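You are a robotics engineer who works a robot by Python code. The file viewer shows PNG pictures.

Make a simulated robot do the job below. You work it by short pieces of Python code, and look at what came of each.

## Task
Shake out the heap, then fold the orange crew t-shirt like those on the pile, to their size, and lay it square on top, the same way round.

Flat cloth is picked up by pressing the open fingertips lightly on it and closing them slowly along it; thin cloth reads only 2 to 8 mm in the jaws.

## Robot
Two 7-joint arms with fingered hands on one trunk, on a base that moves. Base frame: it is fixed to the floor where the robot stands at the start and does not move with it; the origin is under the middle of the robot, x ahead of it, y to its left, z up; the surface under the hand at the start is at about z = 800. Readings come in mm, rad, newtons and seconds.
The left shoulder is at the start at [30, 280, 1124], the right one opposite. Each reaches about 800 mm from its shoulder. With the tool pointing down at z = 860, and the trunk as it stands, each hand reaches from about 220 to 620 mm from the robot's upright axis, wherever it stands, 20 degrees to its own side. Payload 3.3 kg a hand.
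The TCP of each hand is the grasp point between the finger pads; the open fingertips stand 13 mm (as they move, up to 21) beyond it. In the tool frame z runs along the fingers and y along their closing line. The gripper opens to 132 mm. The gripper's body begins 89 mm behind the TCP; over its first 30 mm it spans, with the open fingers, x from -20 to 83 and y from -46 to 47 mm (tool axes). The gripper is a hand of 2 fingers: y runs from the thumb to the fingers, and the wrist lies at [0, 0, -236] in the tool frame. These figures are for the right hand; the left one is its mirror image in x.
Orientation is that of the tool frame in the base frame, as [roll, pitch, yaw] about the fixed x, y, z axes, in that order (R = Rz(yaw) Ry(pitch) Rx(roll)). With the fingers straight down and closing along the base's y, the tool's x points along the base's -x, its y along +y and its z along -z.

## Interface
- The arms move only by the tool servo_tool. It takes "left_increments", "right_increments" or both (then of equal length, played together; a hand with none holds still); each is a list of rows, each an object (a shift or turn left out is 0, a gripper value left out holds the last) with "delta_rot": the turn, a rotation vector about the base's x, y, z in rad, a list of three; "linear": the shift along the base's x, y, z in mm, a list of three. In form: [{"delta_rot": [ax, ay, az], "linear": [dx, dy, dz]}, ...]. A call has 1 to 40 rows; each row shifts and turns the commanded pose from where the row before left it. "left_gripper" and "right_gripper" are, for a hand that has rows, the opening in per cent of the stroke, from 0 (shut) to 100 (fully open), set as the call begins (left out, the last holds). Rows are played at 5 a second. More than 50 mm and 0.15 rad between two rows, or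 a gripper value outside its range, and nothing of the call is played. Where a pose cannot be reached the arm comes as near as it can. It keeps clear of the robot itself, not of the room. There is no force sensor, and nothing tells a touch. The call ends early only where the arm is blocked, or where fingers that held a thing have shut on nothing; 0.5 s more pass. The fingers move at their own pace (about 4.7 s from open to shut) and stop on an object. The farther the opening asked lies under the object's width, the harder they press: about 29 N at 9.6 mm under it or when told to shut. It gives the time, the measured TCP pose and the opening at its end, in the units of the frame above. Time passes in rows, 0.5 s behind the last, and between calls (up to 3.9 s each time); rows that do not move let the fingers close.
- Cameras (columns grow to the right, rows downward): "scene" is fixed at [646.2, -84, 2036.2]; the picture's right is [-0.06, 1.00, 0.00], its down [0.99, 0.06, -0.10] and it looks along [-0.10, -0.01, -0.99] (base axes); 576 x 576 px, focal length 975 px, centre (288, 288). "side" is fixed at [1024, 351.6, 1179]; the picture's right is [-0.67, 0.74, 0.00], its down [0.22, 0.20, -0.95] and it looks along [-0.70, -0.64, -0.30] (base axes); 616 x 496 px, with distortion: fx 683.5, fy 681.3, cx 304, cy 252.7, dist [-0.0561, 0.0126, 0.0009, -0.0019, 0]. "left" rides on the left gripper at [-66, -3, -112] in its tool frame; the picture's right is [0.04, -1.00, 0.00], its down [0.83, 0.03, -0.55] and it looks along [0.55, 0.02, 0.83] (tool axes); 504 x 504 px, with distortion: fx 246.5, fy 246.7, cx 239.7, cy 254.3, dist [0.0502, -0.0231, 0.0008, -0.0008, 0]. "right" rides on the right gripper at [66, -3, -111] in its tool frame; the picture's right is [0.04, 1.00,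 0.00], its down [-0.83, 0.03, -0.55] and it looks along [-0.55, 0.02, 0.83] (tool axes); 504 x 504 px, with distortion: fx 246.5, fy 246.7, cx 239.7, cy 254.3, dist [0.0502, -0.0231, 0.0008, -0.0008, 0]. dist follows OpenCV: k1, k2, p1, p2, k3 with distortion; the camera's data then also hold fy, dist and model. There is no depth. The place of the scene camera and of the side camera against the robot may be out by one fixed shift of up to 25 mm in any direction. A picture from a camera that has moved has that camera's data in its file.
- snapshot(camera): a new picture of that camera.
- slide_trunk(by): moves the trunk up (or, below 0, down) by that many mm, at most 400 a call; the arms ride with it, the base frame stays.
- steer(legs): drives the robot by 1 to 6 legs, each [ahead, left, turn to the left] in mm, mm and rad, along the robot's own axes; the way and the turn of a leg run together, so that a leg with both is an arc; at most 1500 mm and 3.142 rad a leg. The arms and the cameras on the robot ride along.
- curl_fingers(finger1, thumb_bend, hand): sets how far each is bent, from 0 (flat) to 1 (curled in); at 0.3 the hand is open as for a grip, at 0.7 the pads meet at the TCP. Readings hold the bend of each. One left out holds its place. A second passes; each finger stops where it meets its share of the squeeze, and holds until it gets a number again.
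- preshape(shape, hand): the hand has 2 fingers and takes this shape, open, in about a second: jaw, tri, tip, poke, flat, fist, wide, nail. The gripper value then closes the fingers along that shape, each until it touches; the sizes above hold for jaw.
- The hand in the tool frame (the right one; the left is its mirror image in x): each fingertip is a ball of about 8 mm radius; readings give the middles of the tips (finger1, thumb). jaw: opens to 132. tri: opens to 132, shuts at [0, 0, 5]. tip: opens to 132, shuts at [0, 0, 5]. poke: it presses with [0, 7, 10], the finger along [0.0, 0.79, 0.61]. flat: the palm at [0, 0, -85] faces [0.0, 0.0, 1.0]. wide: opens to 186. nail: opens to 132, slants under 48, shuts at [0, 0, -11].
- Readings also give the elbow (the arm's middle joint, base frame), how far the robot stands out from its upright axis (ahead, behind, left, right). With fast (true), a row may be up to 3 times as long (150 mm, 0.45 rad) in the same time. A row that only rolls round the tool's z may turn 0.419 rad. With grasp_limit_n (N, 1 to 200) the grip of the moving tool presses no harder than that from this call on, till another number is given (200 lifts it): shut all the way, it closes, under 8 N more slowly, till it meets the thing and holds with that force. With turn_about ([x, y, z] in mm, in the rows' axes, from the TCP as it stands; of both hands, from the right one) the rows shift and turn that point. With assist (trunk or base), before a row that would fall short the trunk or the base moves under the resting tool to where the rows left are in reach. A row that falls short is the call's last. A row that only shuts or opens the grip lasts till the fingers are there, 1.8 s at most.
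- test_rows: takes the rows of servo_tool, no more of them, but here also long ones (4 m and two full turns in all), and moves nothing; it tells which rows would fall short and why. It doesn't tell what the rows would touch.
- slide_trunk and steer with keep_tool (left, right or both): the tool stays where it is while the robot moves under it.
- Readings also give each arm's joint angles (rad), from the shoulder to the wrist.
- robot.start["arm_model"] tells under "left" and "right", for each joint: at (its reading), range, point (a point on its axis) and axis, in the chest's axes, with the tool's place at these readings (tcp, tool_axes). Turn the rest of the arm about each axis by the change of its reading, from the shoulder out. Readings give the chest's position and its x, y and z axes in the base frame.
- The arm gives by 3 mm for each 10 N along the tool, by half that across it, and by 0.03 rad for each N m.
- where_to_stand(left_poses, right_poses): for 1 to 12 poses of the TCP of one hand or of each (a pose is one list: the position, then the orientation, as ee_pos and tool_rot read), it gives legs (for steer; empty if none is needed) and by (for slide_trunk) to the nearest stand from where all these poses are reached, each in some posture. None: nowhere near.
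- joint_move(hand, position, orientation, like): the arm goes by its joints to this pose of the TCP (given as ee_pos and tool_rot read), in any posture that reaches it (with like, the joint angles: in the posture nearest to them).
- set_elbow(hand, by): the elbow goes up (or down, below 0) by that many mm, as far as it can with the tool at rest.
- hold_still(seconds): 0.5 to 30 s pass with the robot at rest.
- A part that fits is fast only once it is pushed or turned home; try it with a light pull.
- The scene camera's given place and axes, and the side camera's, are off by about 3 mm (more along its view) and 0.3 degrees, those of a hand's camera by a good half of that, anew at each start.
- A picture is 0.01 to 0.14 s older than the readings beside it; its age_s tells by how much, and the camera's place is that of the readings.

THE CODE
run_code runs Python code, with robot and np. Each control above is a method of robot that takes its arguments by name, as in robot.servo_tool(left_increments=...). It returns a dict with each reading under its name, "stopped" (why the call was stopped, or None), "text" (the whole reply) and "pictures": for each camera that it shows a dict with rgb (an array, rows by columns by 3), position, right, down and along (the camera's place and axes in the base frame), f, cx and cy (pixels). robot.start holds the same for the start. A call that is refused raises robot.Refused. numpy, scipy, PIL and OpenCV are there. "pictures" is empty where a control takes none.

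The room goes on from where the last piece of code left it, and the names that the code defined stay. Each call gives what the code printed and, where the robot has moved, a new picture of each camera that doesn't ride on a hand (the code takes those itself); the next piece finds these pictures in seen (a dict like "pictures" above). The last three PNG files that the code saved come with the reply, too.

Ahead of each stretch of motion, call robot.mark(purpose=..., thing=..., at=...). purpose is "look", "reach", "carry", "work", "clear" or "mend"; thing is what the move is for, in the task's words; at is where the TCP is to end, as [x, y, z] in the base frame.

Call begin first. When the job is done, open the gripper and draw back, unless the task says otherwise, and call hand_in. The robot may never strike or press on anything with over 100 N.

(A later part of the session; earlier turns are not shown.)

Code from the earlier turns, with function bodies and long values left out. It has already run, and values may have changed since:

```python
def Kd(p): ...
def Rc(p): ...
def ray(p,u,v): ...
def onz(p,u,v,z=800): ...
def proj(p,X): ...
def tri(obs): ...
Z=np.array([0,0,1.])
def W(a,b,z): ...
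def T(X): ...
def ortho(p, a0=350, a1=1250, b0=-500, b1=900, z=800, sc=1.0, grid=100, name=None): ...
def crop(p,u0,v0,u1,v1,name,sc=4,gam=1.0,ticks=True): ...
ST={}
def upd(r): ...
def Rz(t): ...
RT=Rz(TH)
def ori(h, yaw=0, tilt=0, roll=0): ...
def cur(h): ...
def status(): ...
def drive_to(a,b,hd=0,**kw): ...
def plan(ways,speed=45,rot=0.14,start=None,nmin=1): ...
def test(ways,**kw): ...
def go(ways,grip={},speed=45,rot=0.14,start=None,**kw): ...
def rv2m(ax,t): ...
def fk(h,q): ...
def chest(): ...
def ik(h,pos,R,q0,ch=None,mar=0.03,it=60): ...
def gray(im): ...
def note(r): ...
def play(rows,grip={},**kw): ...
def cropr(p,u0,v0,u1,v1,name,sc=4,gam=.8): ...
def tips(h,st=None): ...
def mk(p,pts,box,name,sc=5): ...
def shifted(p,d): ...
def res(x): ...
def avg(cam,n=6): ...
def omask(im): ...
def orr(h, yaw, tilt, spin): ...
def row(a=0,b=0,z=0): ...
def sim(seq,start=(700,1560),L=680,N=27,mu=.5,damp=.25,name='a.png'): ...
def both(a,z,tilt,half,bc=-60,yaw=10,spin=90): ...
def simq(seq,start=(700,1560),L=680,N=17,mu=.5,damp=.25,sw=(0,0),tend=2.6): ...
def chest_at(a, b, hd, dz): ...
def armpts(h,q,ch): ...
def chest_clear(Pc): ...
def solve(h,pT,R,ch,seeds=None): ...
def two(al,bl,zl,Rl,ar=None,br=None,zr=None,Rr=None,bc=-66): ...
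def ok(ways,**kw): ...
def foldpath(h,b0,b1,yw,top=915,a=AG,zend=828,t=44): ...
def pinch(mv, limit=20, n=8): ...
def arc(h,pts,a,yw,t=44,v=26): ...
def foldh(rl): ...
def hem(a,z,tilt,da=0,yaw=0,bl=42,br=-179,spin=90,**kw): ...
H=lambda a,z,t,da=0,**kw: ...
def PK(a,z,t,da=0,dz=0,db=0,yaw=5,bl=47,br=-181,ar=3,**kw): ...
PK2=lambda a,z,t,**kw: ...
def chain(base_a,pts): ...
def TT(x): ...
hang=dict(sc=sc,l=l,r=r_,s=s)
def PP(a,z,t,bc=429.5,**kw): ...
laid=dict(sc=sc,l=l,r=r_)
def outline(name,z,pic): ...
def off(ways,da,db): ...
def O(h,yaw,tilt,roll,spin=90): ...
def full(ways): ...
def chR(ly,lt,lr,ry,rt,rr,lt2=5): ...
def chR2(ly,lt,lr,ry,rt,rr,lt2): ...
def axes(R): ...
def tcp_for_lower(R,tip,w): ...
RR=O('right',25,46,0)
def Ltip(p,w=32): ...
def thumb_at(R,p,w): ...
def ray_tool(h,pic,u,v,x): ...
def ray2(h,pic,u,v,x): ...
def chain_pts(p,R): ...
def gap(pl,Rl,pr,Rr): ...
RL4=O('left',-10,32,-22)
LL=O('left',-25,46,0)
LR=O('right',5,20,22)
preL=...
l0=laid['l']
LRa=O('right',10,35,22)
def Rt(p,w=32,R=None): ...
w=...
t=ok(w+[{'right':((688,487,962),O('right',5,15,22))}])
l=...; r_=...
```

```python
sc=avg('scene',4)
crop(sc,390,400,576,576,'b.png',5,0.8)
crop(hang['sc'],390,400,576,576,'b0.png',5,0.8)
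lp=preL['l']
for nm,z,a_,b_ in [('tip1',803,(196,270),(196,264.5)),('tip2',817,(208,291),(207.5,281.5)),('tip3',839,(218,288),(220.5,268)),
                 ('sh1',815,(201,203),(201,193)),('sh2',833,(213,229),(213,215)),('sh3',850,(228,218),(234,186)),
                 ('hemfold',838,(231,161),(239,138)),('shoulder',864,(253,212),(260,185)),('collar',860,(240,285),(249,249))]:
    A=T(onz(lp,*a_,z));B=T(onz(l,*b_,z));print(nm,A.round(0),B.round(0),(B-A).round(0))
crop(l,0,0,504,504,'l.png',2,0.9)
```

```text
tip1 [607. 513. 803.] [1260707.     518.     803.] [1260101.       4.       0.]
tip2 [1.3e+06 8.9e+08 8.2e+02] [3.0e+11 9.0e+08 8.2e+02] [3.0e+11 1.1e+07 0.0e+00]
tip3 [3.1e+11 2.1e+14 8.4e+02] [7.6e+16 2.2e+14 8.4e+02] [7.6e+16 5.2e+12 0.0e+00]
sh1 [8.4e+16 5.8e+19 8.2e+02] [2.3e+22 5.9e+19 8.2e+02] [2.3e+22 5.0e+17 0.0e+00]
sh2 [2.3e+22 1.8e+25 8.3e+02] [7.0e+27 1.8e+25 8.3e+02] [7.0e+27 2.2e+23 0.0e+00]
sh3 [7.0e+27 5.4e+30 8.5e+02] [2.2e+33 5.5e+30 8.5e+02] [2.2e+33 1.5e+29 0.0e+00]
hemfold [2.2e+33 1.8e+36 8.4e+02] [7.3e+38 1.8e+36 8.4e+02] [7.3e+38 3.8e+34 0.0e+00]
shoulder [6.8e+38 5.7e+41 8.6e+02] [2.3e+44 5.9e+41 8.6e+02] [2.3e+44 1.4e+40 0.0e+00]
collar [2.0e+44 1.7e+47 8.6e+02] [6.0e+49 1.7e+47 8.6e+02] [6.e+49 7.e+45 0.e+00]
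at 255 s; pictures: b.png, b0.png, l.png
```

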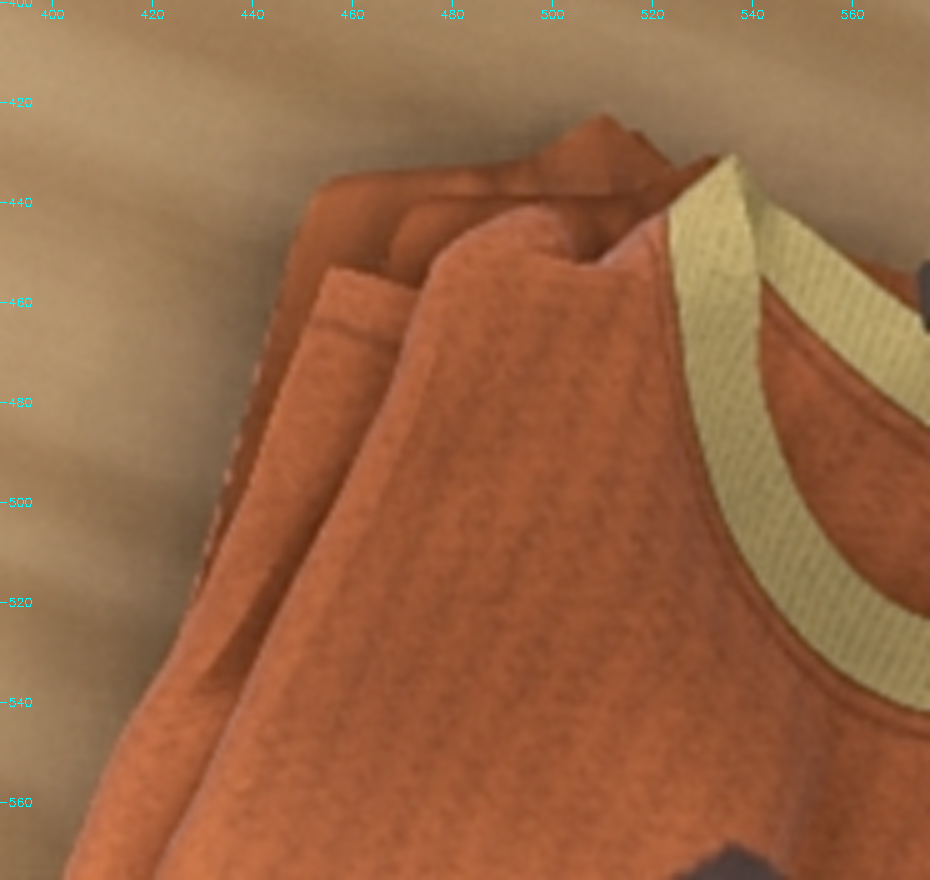

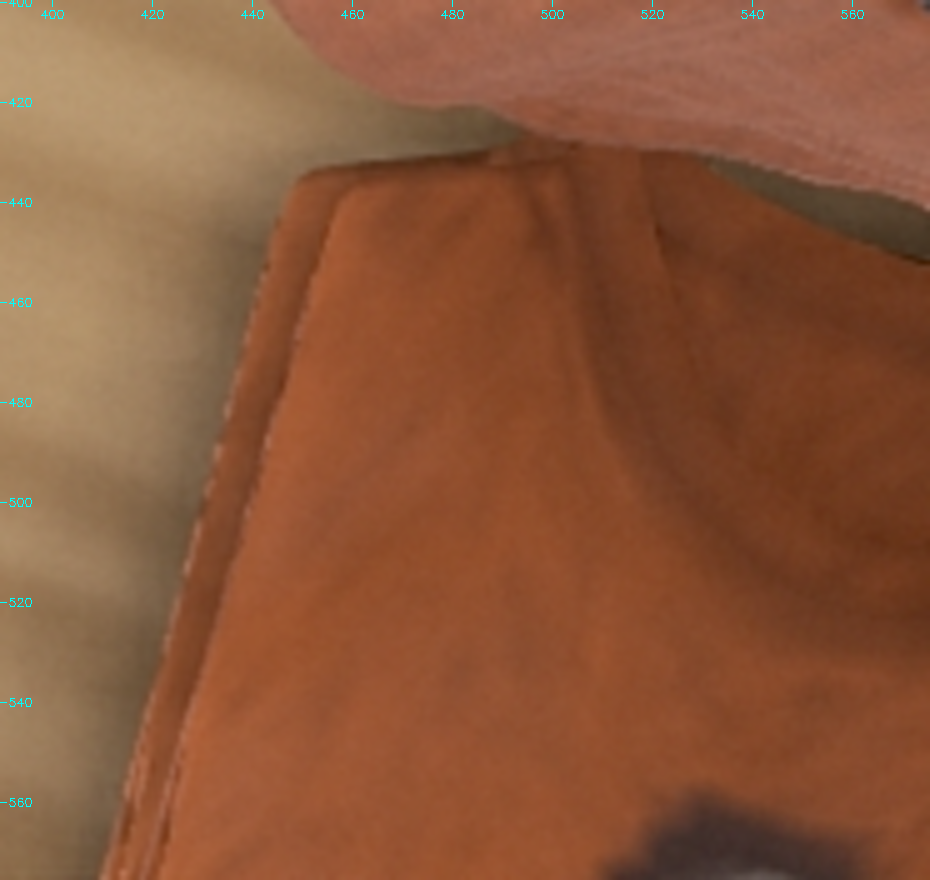

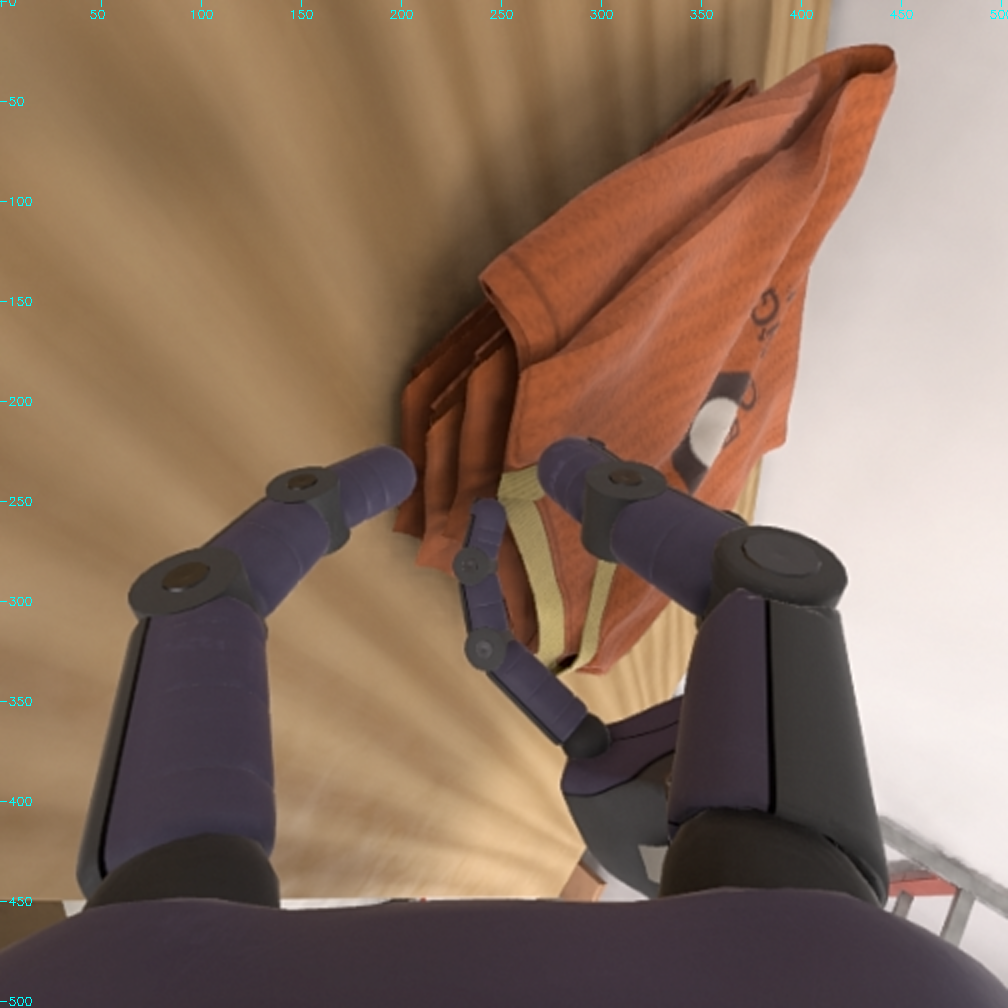

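```python
A=RT[:,0].copy(); B=RT[:,1].copy()
print(A,B,Z); status()
for nm,z,a_,b_ in [('tip1',803,(196,270),(196,264.5)),('tip2',817,(208,291),(207.5,281.5)),('tip3',839,(218,288),(220.5,268)),
                 ('sh1',815,(201,203),(201,193)),('sh2',833,(213,229),(213,215)),('sh3',850,(228,218),(234,186)),
                 ('hemfold',838,(231,161),(239,138)),('shoulder',864,(253,212),(260,185)),('collar',860,(240,285),(249,249)),('farL',872,(450,17),(444,24))]:
    p1=T(onz(lp,*a_,z));p2=T(onz(l,*b_,z));print(nm,p1.round(0),p2.round(0),(p2-p1).round(0))
for nm,z,a_,b_ in [('Rtip2',815,(505.5,419),(510,422)),('Rtip3',838,(517,422),(532,430)),('Rsh2',833,(449,435),(454,436)),('Rsh3',850,(459,438),(472,441)),('Rcollar',860,(523.5,430),(536,430))]:
    p1=T(onz(sc,*a_,z));p2=T(onz(sc,*b_,z));print(nm,p1.round(0),p2.round(0),(p2-p1).round(0))
print('collar tip',TT(tri([(l,249,249),(r_,272,229)])),'base',TT(tri([(l,250,236),(r_,252,218)])))
for u,v in [(455,453),(440,492),(428,522),(414,546),(403,574)]: print(T(onz(sc,u,v,858)).round(0))
```

```text
[ 1.  -0.3 -0. ] [0.3 1.  0. ] [0. 0. 1.]
left T [612.3 605.6 905. ] dir [0.65, -0.31, -0.69] close [-0.63, 0.29, -0.72] w 33.0 q [1.97, 0.74, -2.12, 2.42, -0.77, -0.77, -0.58] elbow [ 439.4  887.6 1213. ]
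right T [651.4 532.4 878.2] dir [0.45, 0.46, -0.76] close [-0.81, -0.15, -0.57] w 30.4 q [1.83, -0.1, -1.97, 1.55, -0.69, -0.32, -0.24] elbow [ 501.4  205.3 1195. ]
base [186.3 428.9   0. ] 0.3 chest [ 201.   431.3 1144.9] trunk [-427.0, 334.0] t 255.4 stopped None
tip1 [607. 513. 803.] [611. 518. 803.] [4. 4. 0.]
tip2 [599. 493. 817.] [605. 503. 817.] [6. 9. 0.]
tip3 [604. 512. 839.] [618. 527. 839.] [14. 15.  0.]
sh1 [646. 576. 815.] [651. 582. 815.] [5. 6. 0.]
sh2 [635. 562. 833.] [642. 572. 833.] [7. 9. 0.]
sh3 [643. 574. 850.] [661. 590. 850.] [18. 16.  0.]
hemfold [676. 601. 838.] [691. 609. 838.] [16.  8.  0.]
shoulder [658. 572. 864.] [674. 584. 864.] [16. 12.  0.]
collar [616. 517. 860.] [642. 539. 860.] [26. 22.  0.]
farL [1074.  539.  872.] [1053.  538.  872.] [-21.  -1.   0.]
Rtip2 [606. 343. 815.] [608. 349. 815.] [2. 6. 0.]
Rtip3 [606. 352. 838.] [610. 372. 838.] [ 4. 20.  0.]
Rsh2 [646. 280. 833.] [645. 286. 833.] [-1.  6.  0.]
Rsh3 [645. 289. 850.] [644. 305. 850.] [-1. 16.  0.]
Rcollar [613. 357. 860.] [609. 371. 860.] [-4. 14.  0.]
collar tip (array([643.3, 535.7, 857.2]), [0.3, 0.3]) base (array([655.4, 540.9, 853.7]), [2.3, 2.3])
[664. 289. 858.]
[712. 285. 858.]
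[749. 282. 858.]
[780. 274. 858.]
[815. 271. 858.]
at 255 s; pictures: none, as the robot has not moved
```

```python
LRb=O('right',10,18,22)
th0=T(tips('right')[0]); wd=ST['right_gripper_width'] if 'right_gripper_width' in ST else 30.4
x_,y_,z_=axes(cur('right')[1]); p0=T(cur('right')[0])
loc=np.array([(th0-p0)@x_,(th0-p0)@y_,(th0-p0)@z_]); print(th0,loc)
def by_tip(R,p,loc):
    x_,y_,z_=axes(R); return tuple(np.array(p)-loc[0]*x_-loc[1]*y_-loc[2]*z_)
w=[{'right':(by_tip(LRb,th0+[-14,-15,0.5],loc),LRb),'n':5}]
t=ok(w);print(t,w[0]['right'][0])
if t[0]:
    robot.mark(purpose="mend", thing="pile's top shirt", at=W(*w[-1]['right'][0]).tolist())
    r=go(w)
    status()
    print([T(x).round(1) for x in tips('right')])
    l=avg('left',4); r_=avg('right',4); sc=avg('scene',3)
    crop(r_,130,110,370,330,'r.png',4,0.9); crop(l,150,120,350,360,'l.png',4,0.85); crop(sc,390,400,576,576,'b.png',5,0.8)
```

```text
[633.9 532.  859.8] [-0.5 24.7  6. ]
(True, 'every row is in reach') (np.float64(641.8664769699591), np.float64(518.1515540691655), np.float64(872.9970080104571))
>> right joints allow a turn about the tool's z of: [3.84, -1.92]
left T [612.6 605.7 905. ] dir [0.65, -0.31, -0.69] close [-0.63, 0.29, -0.72] w 33.0 q [1.97, 0.73, -2.12, 2.43, -0.78, -0.77, -0.57] elbow [ 440.4  887.8 1214. ]
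right T [644.1 520.  872.3] dir [0.23, 0.42, -0.88] close [-0.93, -0.17, -0.32] w 29.9 q [1.82, -0.11, -1.92, 1.34, -0.79, 0.07, -0.26] elbow [ 500.8  208.3 1195. ]
base [186.3 428.9   0. ] 0.2 chest [ 202.3  431.9 1144.9] trunk [-427.0, 334.0] t 256.9 stopped None
[array([624.3, 518.2, 860.2]), array([667.1, 526.4, 875.4])]
at 257 s; pictures: scene, side, r.png, l.png, b.png
```

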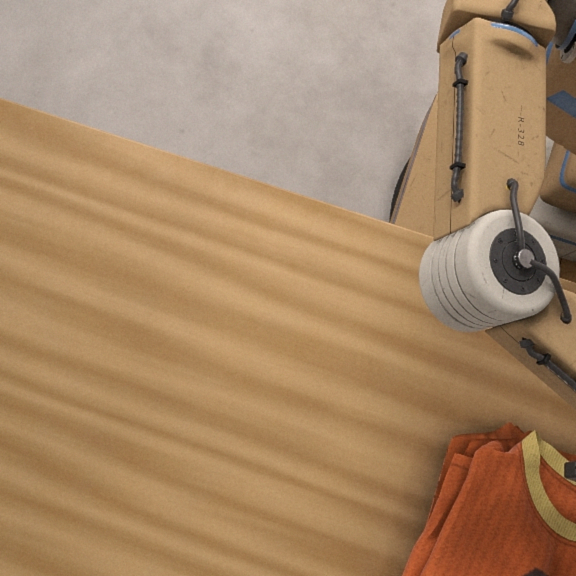

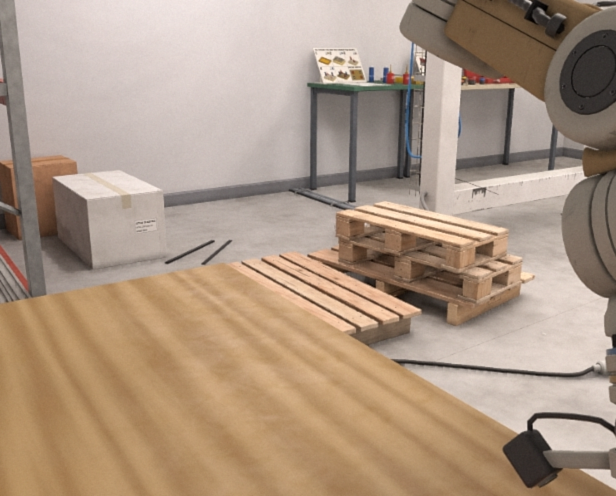

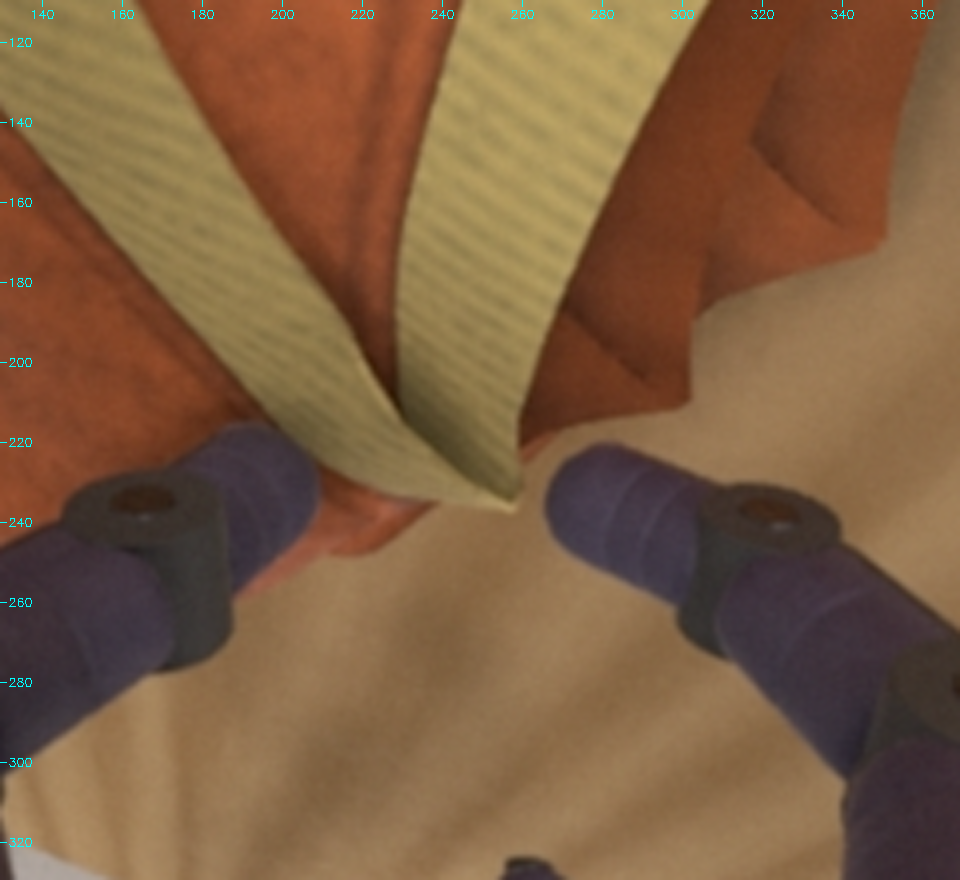

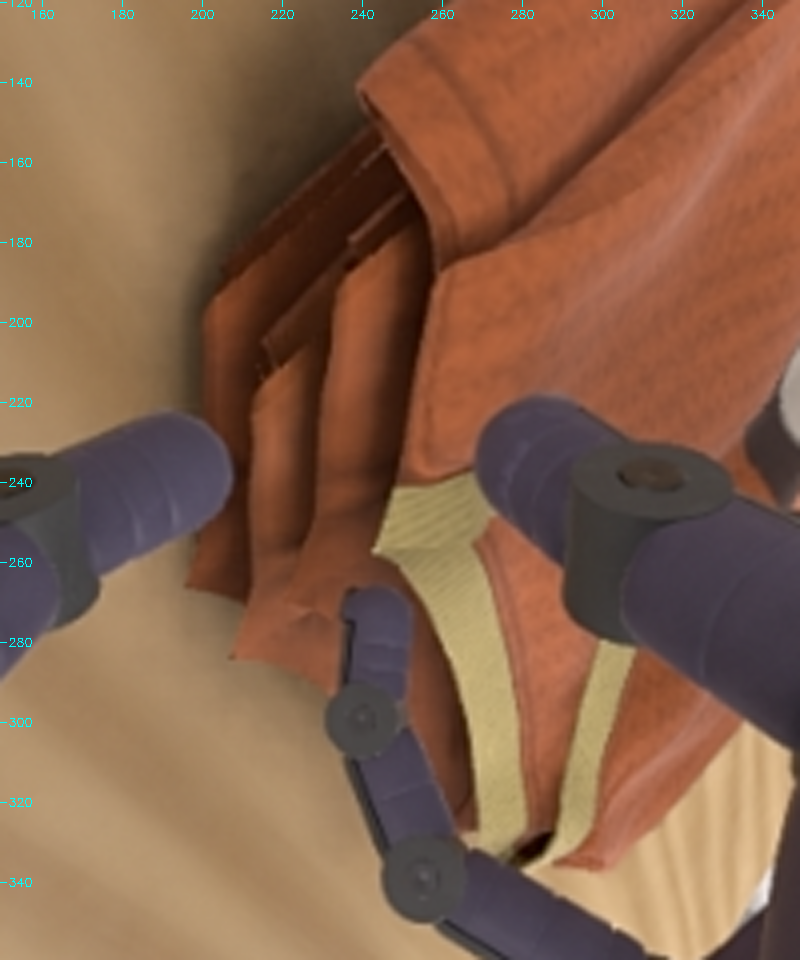

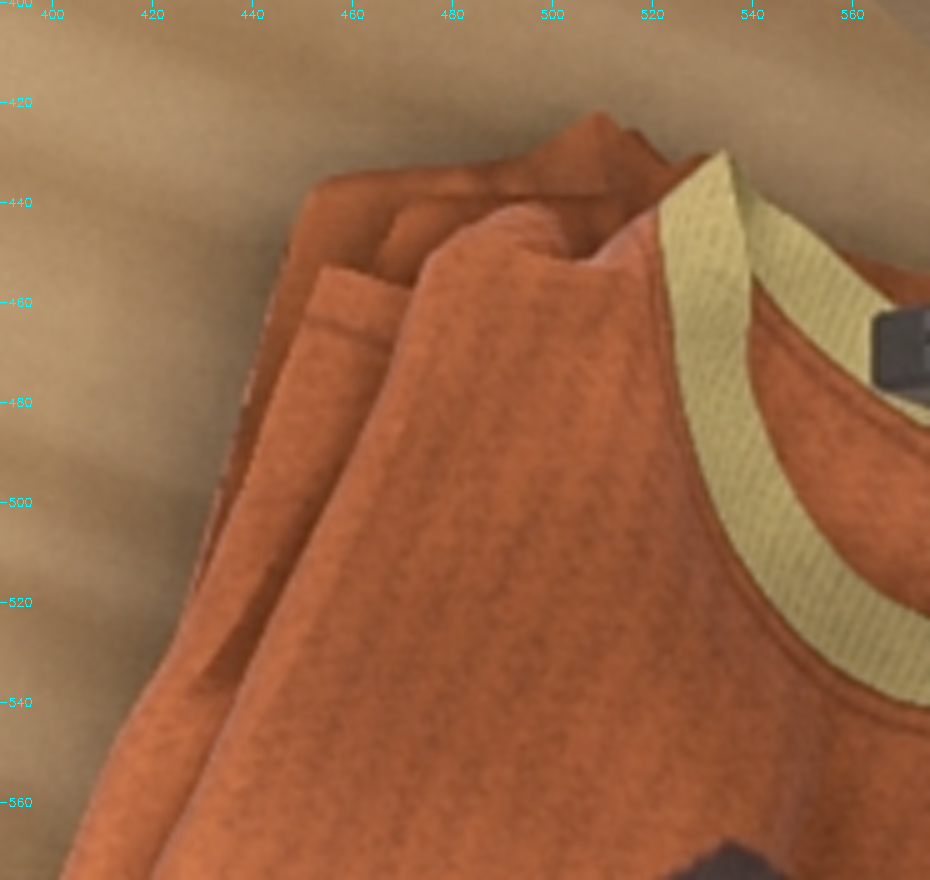

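```python
LRc=O('right',10,5,20)
th0=T(tips('right')[0])
p_a=by_tip(LRc,(629,535,862.5),loc)
p_b=by_tip(LRc,(634,536,862.5),np.array([0,8.5,5]))
print(np.round(p_a),np.round(p_b))
w1_=[{'right':(p_a,LRc),'n':3}]
w2_=[{'right':(p_b,LRc),'n':6},{'right':(None,None),'n':2}]
t=ok(w1_+w2_+[{'right':((692,490,962),O('right',5,15,22))}]);print(t)
if t[0]:
    robot.mark(purpose="mend", thing="t-shirt's left shoulder", at=W(*p_b).tolist())
    go(w1_)
    print([T(x).round(1) for x in tips('right')])
    r_a=avg('right',2)
    crop(r_a,130,110,370,330,'ra.png',4,0.9)
    th=T(tips('right')[0]); ft=T(tips('right')[1])
    if ft[2]<868:
        r=go([{'right':(by_tip(LRc,th+[4,0.7,0],np.array([0,8.5,5])),LRc),'n':6},{'right':(None,None),'n':2}],grip={'right':0},grasp_limit_n=15)
    status()
    print([T(x).round(1) for x in tips('right')])
    l=avg('left',4); r_=avg('right',4)
    crop(r_,130,110,370,330,'r.png',4,0.9); crop(l,150,120,350,360,'l.png',4,0.85)
```

```text
[653. 537. 870.] [642. 536. 868.]
(False, "right hand would fall short: row 3 (row 3: the arm would meet the robot's body; short by 5.0 mm and 0.07 rad; another posture of the arm reaches the last pose; with assis")
at 257 s; pictures: scene, side
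```

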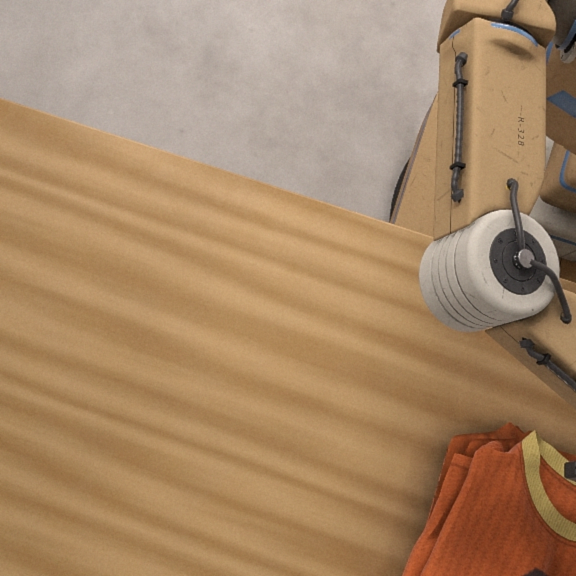

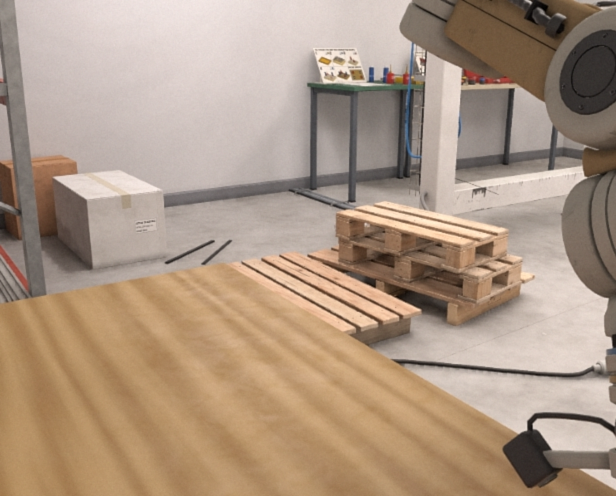

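```python
for yw,tl,rl in [(10,6,28),(10,6,32),(12,7,35)]:
    LRc=O('right',yw,tl,rl)
    p_a=by_tip(LRc,(629,535,862.5),loc); p_b=by_tip(LRc,(634,536,862.5),np.array([0,8.5,5]))
    w1_=[{'right':(p_a,LRc),'n':3}]; w2_=[{'right':(p_b,LRc),'n':6}]
    t=ok(w1_+w2_+[{'right':((692,490,962),O('right',5,15,25))}]);print(yw,tl,rl,t)
    if t[0]: break
if t[0]:
    robot.mark(purpose="mend", thing="t-shirt's left shoulder", at=W(*p_b).tolist())
    go(w1_)
    print([T(x).round(1) for x in tips('right')])
    r_a=avg('right',2)
    crop(r_a,130,110,370,330,'ra.png',4,0.9)
    th=T(tips('right')[0]); ft=T(tips('right')[1])
    if ft[2]<868:
        r=go([{'right':(by_tip(LRc,th+[4,0.7,0],np.array([0,8.5,5])),LRc),'n':6},{'right':(None,None),'n':2}],grip={'right':0},grasp_limit_n=15)
    status()
    print([T(x).round(1) for x in tips('right')])
    l=avg('left',4); r_=avg('right',4)
    crop(r_,130,110,370,330,'r.png',4,0.9); crop(l,150,120,350,360,'l.png',4,0.85)
```

```text
10 6 28 (True, 'every row is in reach')
>> right joints allow a turn about the tool's z of: [2.094, -1.745]
[array([617.4, 532.4, 858.9]), array([677.2, 540.7, 867.6])]
>> right joints allow a turn about the tool's z of: [4.014, -2.269]
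left T [612.5 605.7 905. ] dir [0.65, -0.31, -0.69] close [-0.63, 0.29, -0.72] w 33.0 q [1.97, 0.74, -2.12, 2.43, -0.77, -0.77, -0.57] elbow [ 439.4  887.6 1213. ]
right T [633.5 533.2 868.9] dir [0.03, 0.48, -0.87] close [-0.98, -0.17, -0.12] w 12.5 q [1.75, -0.14, -1.89, 1.12, -0.79, 0.35, -0.33] elbow [ 501.7  216.8 1176. ]
base [186.3 428.9   0. ] 0.2 chest [ 202.5  431.5 1144.9] trunk [-427.0, 334.0] t 260.6 stopped None
[array([629.3, 532.8, 867.9]), array([646. , 536.9, 867.7])]
at 261 s; pictures: scene, side, ra.png, r.png, l.png
```

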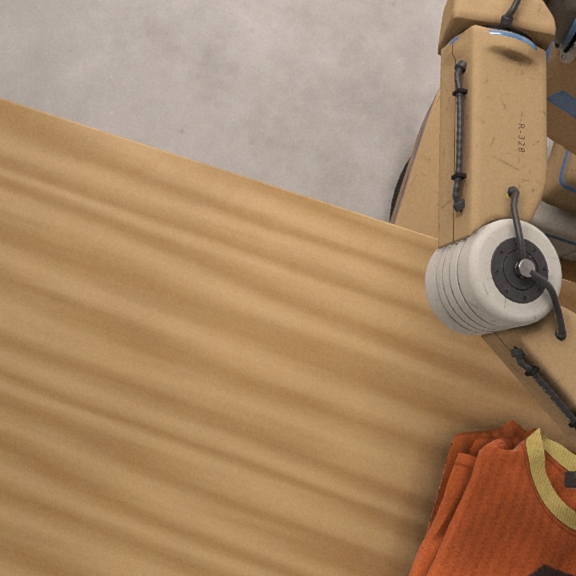

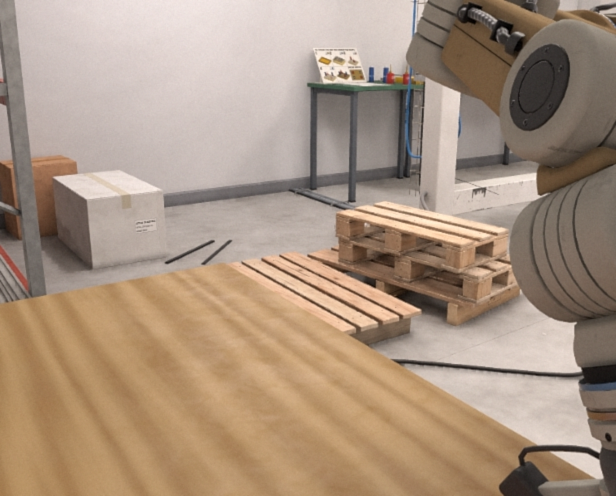

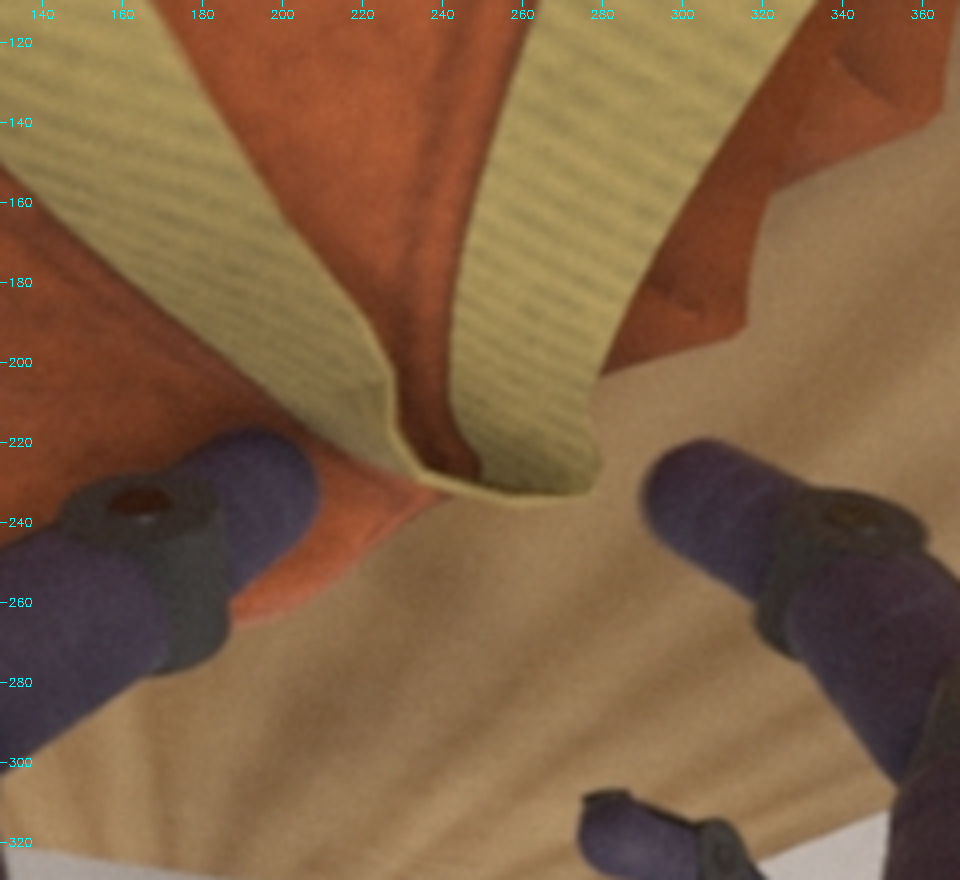

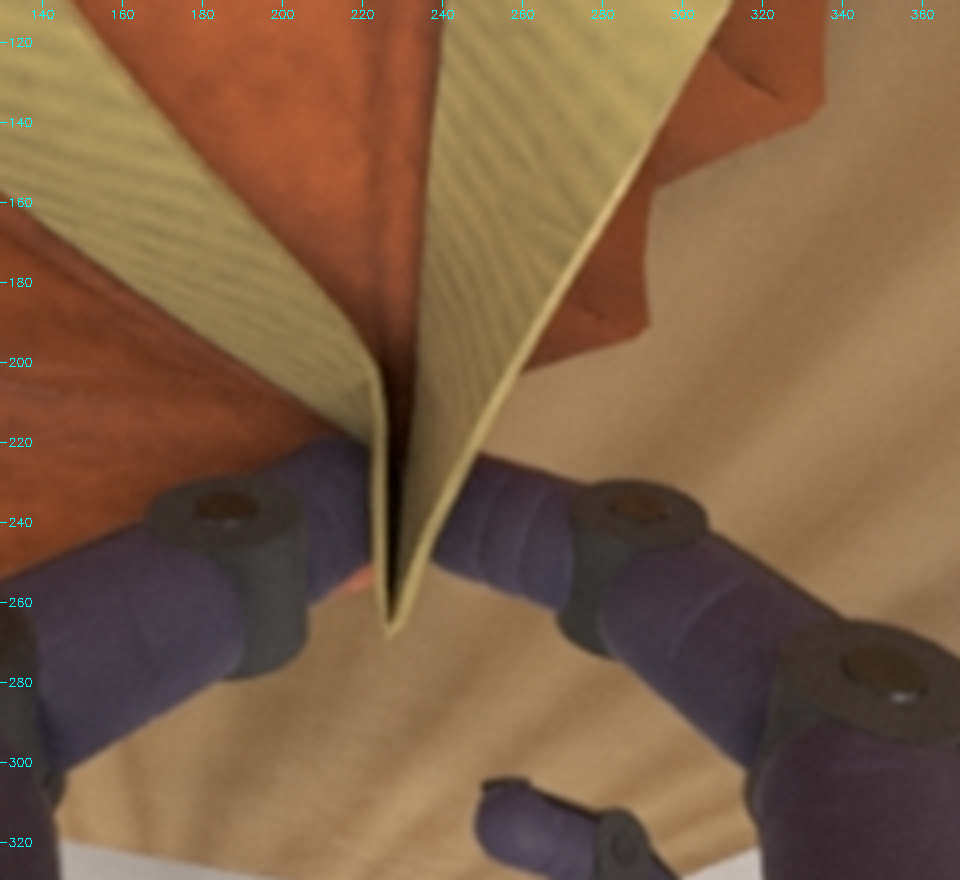

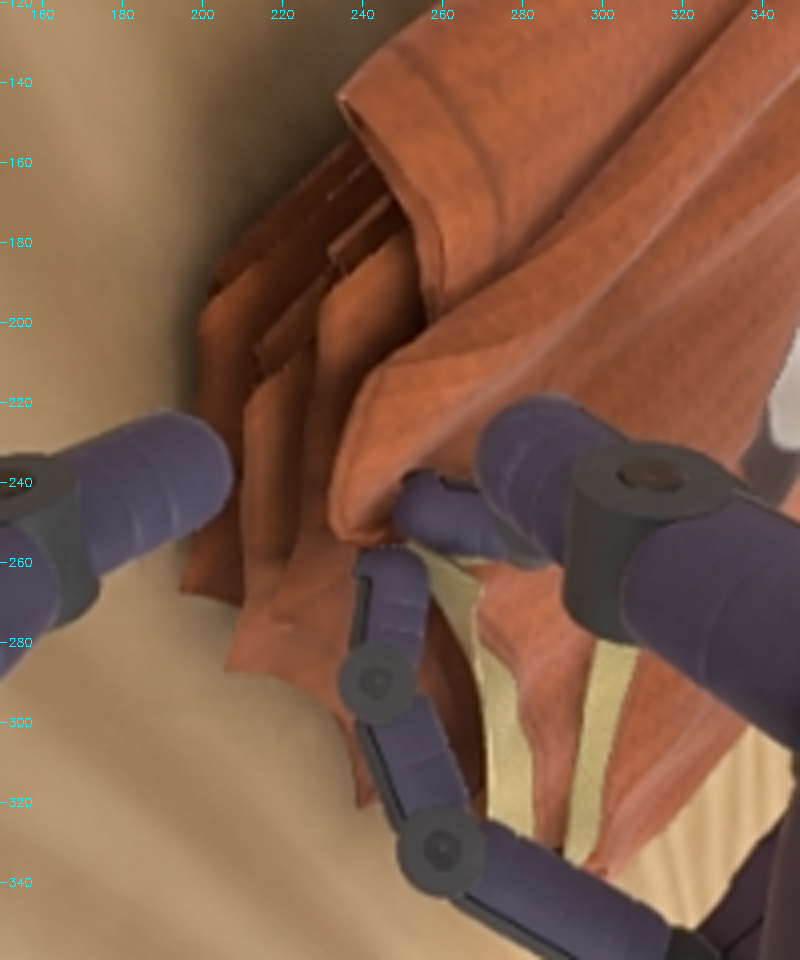

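```python
LR3=O('right',5,15,25)
w=[{'right':((648,522,905),LRc),'v':18},{'right':((688,486,960),LR3),'v':22}]
t=ok(w);print(t)
if t[0]:
    robot.mark(purpose="mend", thing="t-shirt's left shoulder", at=W(688,486,960).tolist())
    r=go(w)
    status()
    print([T(x).round(1) for x in tips('right')])
    sc=avg('scene',3); l=avg('left',5); r_=avg('right',4)
    crop(r_,0,0,504,504,'r.png',2,0.9); crop(l,0,0,504,504,'l.png',2,0.85); crop(l,185,115,325,305,'a.png',5,0.8)
```

```text
(True, 'every row is in reach')
>> right joints allow a turn about the tool's z of: [3.665, -3.142]
left T [612.6 605.7 905. ] dir [0.65, -0.31, -0.69] close [-0.63, 0.29, -0.72] w 33.0 q [1.97, 0.74, -2.12, 2.43, -0.77, -0.77, -0.57] elbow [ 440.4  887.8 1214. ]
right T [682.5 485.6 953.3] dir [0.18, 0.44, -0.88] close [-0.97, -0.09, -0.24] w 4.7 q [1.96, -0.03, -1.88, 1.2, -0.86, 0.37, -0.28] elbow [ 493.2  185.6 1237. ]
base [186.3 428.9   0. ] 0.2 chest [ 202.6  431.5 1145.3] trunk [-427.0, 334.0] t 263.1 stopped None
[array([675.8, 486.4, 948.1]), array([692. , 488.5, 951.9])]
at 265 s; pictures: scene, side, r.png, l.png, a.png
```

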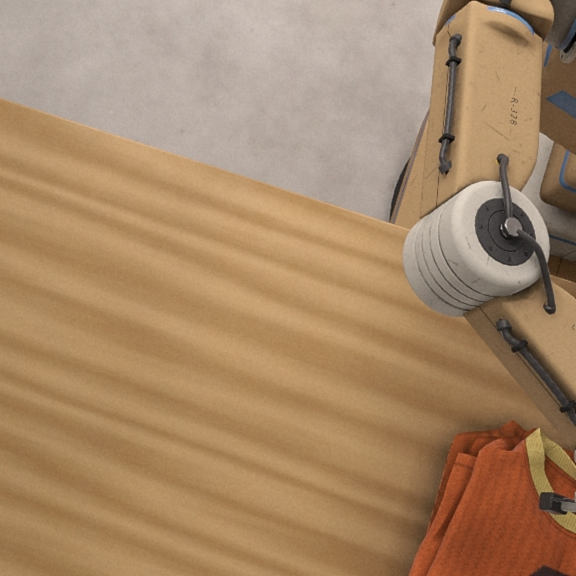

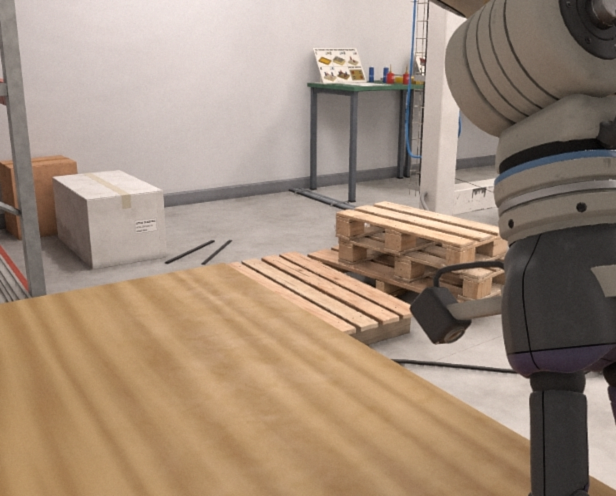

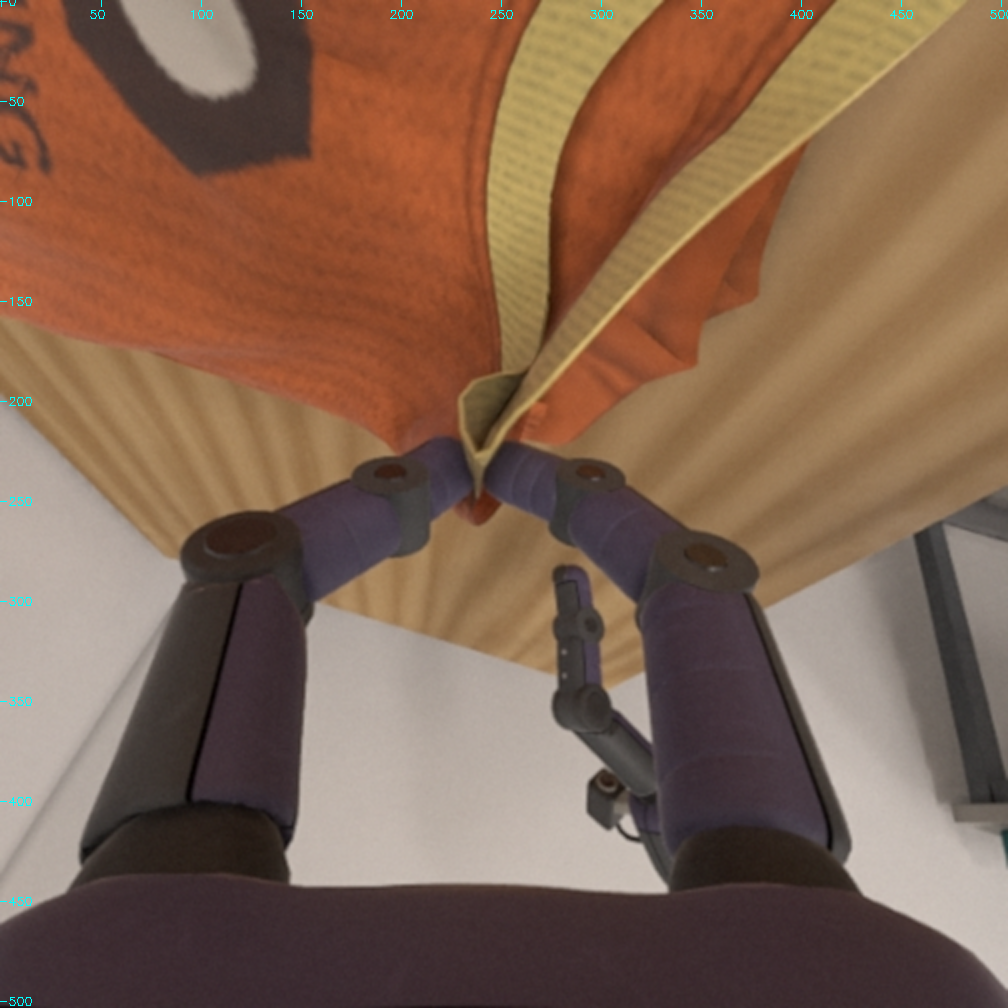

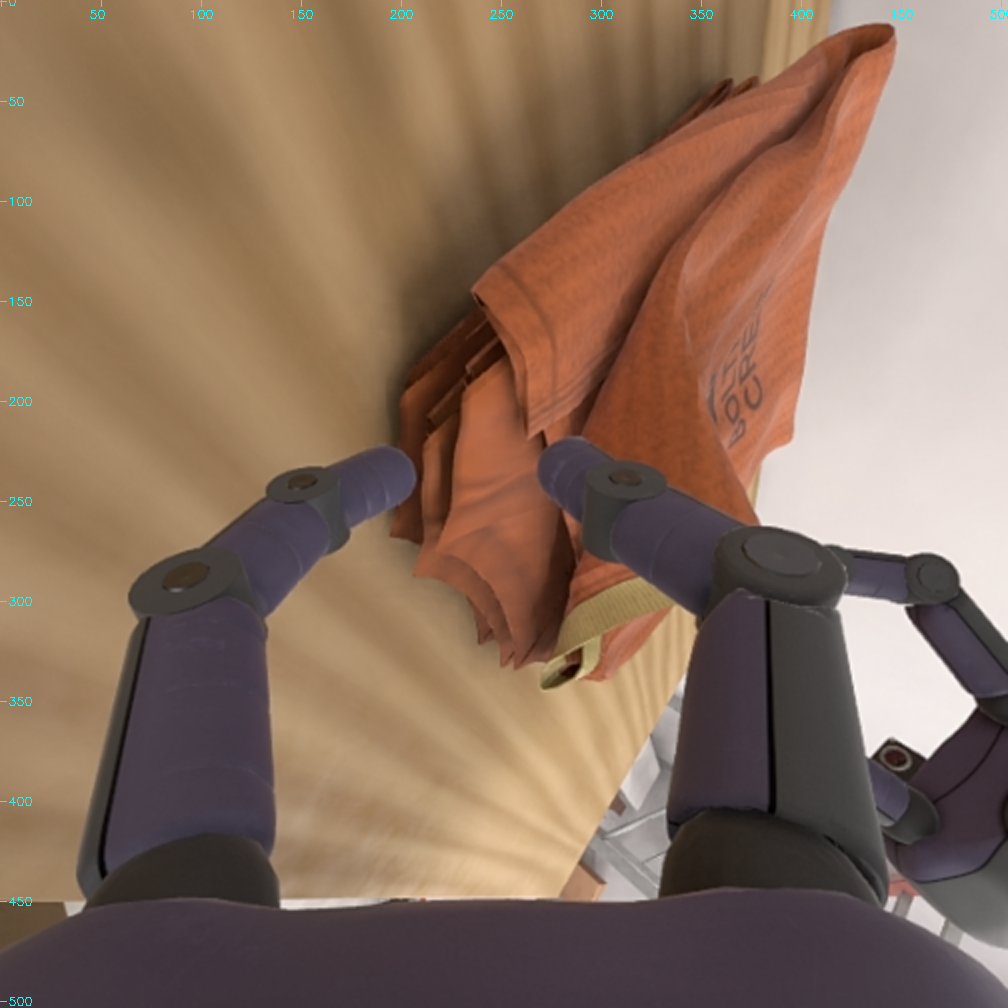

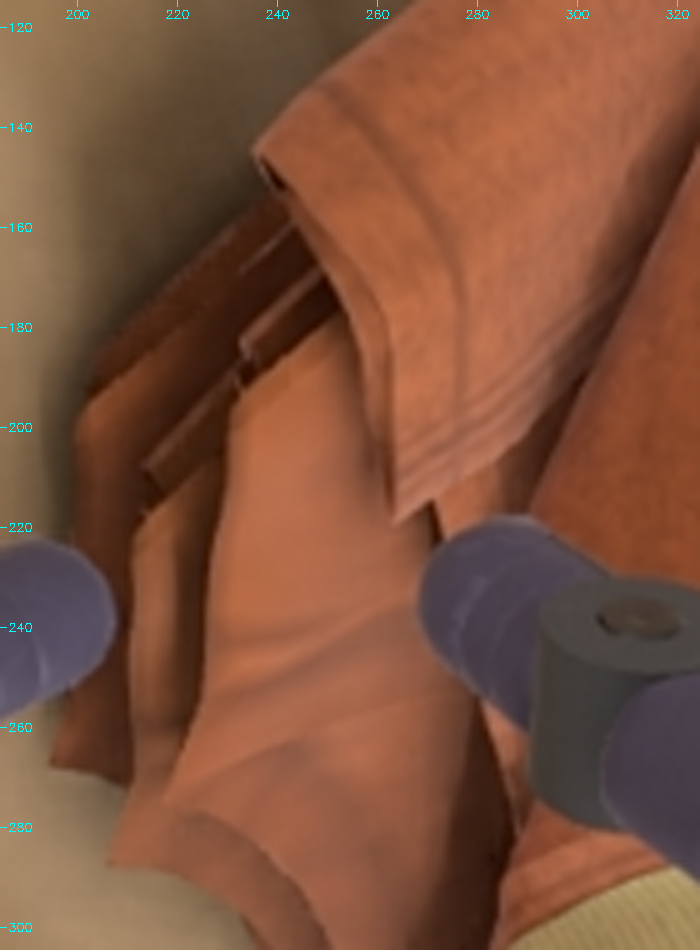

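```python
crop(r_,235,185,305,235,'c.png',12,1.0)
print('corner',TT(tri([(l,263,219),(r_,272.5,202)])))
for z in(856,860,864): print(z,[T(onz(l,u,v,z)).round(0).tolist() for u,v in [(263,219),(260,200),(257,180),(272,215),(290,201)]])
for z in(840,848): print(z,[T(onz(l,u,v,z)).round(0).tolist() for u,v in [(235,145),(248,160)]])
print('slab corner',T(onz(l,231,195,850)).round(0),'tip',TT(tri([(l,218,275),(r_,348,183)])),'tip2',TT(tri([(l,206,287),(r_,378,149)])))
print('body hem',[T(onz(l,u,v,855)).round(0).tolist() for u,v in [(272,217),(282,258),(288,275)]])
print('curtain',[T(onz(l,u,v,862)).round(0).tolist() for u,v in [(291,215),(308,178),(325,143),(345,112)]])
crop(sc,390,400,576,576,'b.png',5,0.8)
```

```text
corner (array([668.3, 549.4, 858.5]), [1.0, 1.0])
856 [[671.0, 546.0, 856.0], [676.0, 565.0, 856.0], [680.0, 583.0, 856.0], [683.0, 540.0, 856.0], [710.0, 532.0, 856.0]]
860 [[668.0, 551.0, 860.0], [672.0, 570.0, 860.0], [676.0, 587.0, 860.0], [679.0, 545.0, 860.0], [706.0, 538.0, 860.0]]
864 [[665.0, 556.0, 864.0], [669.0, 574.0, 864.0], [673.0, 590.0, 864.0], [676.0, 550.0, 864.0], [702.0, 543.0, 864.0]]
840 [[684.0, 608.0, 840.0], [691.0, 590.0, 840.0]]
848 [[678.0, 613.0, 848.0], [684.0, 596.0, 848.0]]
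slab corner [655. 587. 850.] tip (array([610.9, 522.2, 838.4]), [1.4, 1.4]) tip2 (array([598.7, 498.8, 817.6]), [1.6, 1.6])
body hem [[683.0, 537.0, 855.0], [678.0, 476.0, 855.0], [678.0, 439.0, 855.0]]
curtain [[701.0, 525.0, 862.0], [735.0, 541.0, 862.0], [769.0, 556.0, 862.0], [807.0, 563.0, 862.0]]
at 265 s; pictures: c.png, b.png
```

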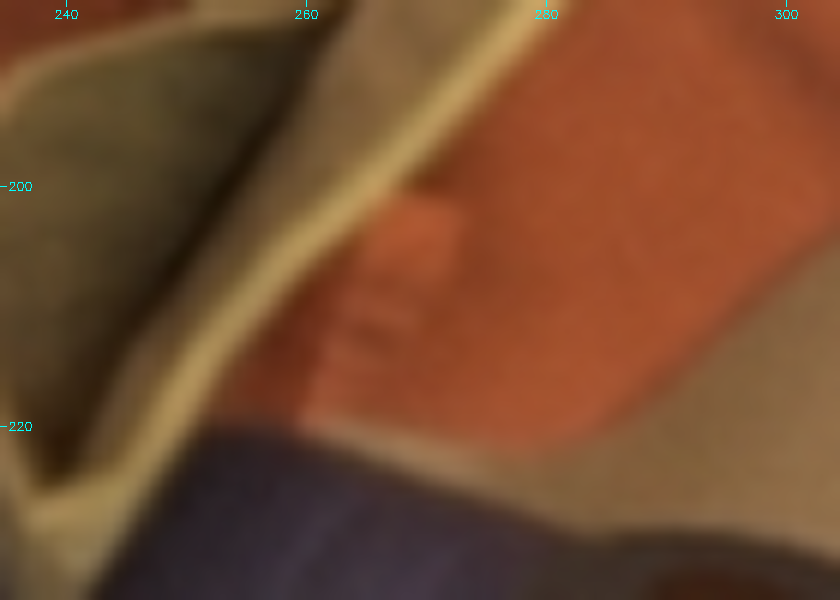

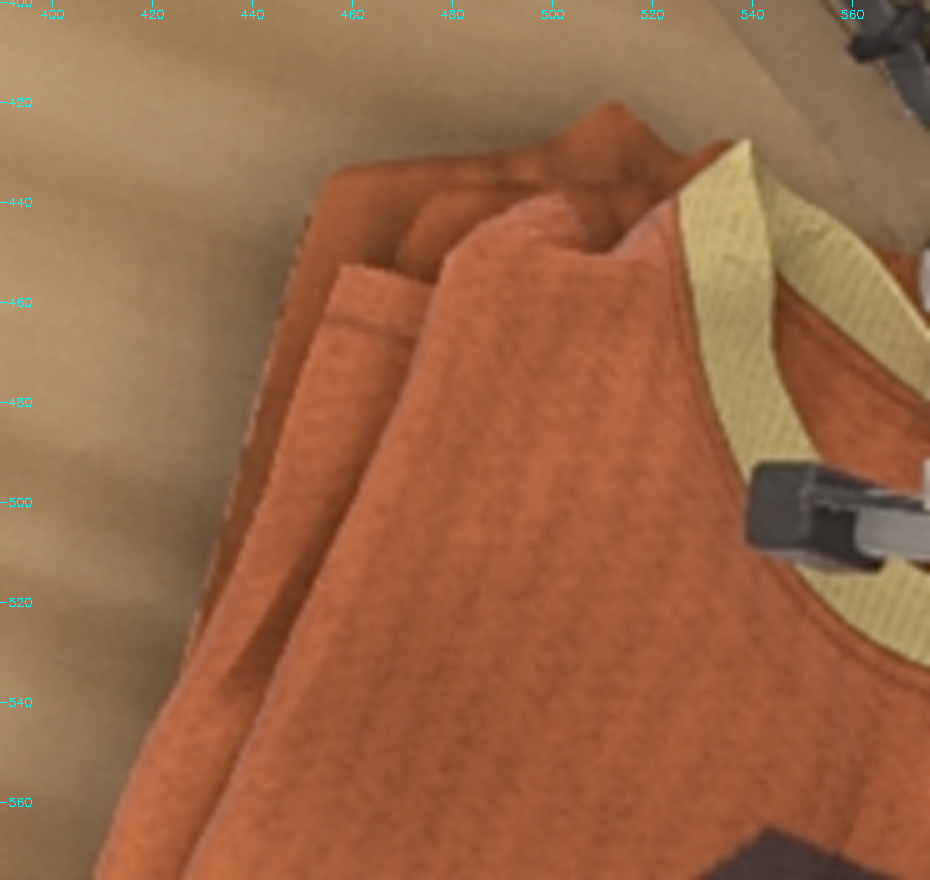

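```python
LLd=O('left',-20,27,-20); locc=np.array([0,8.5,5.])
pa=by_tip(LLd,(680,563,876),locc); pe=by_tip(LLd,(664,504,861.5),locc)
pr_=(694,474,964)
print(np.round(pa),np.round(pe),gap(pe,LLd,pr_,LR3),gap(pa,LLd,(683,486,953),LR3))
w=[{'left':((665,585,905),LLd),'right':(pr_,LR3),'n':4},{'left':(pa,LLd),'n':3}]
t=ok(w+[{'left':(pe,LLd)}]);print(t)
if t[0]:
    robot.mark(purpose="mend", thing="t-shirt's loose left side flap", at=W(*pe).tolist())
    r=go(w,grip={'left':0},grasp_limit_n=20)
    status()
    print([T(x).round(1) for x in tips('left')],[T(x).round(1) for x in tips('right')])
    l=avg('left',4)
    crop(l,0,0,504,504,'l.png',2,0.85)
```

```text
[686. 563. 884.] [670. 504. 870.] (np.float64(49.9), array([687., 515., 927.]), array([687., 475., 957.])) (np.float64(83.6), array([705., 569., 931.]), array([692., 489., 951.]))
(True, 'every row is in reach')
>> left joints allow a turn about the tool's z of: [2.269, -4.014] | right joints allow a turn about the tool's z of: [3.84, -3.142]
left T [686.2 564.2 883.7] dir [0.28, -0.46, -0.84] close [-0.84, 0.31, -0.45] w 0.0 q [1.9, 0.58, -2.05, 1.71, -0.65, 0.12, -0.81] elbow [ 467.9  849.5 1205. ]
right T [693.7 474.3 963.8] dir [0.19, 0.44, -0.88] close [-0.96, -0.08, -0.25] w 3.1 q [1.98, -0.0, -1.89, 1.19, -0.87, 0.39, -0.3] elbow [ 492.8  179.3 1242. ]
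base [186.3 428.9   0. ] 0.2 chest [ 203.3  431.4 1144.1] trunk [-427.0, 334.0] t 268.7 stopped None
[array([682.9, 563.6, 877. ]), array([693.2, 560.9, 883.9])] [array([687.1, 475.1, 958.5]), array([702.4, 477.1, 962.6])]
at 269 s; pictures: scene, side, l.png
```

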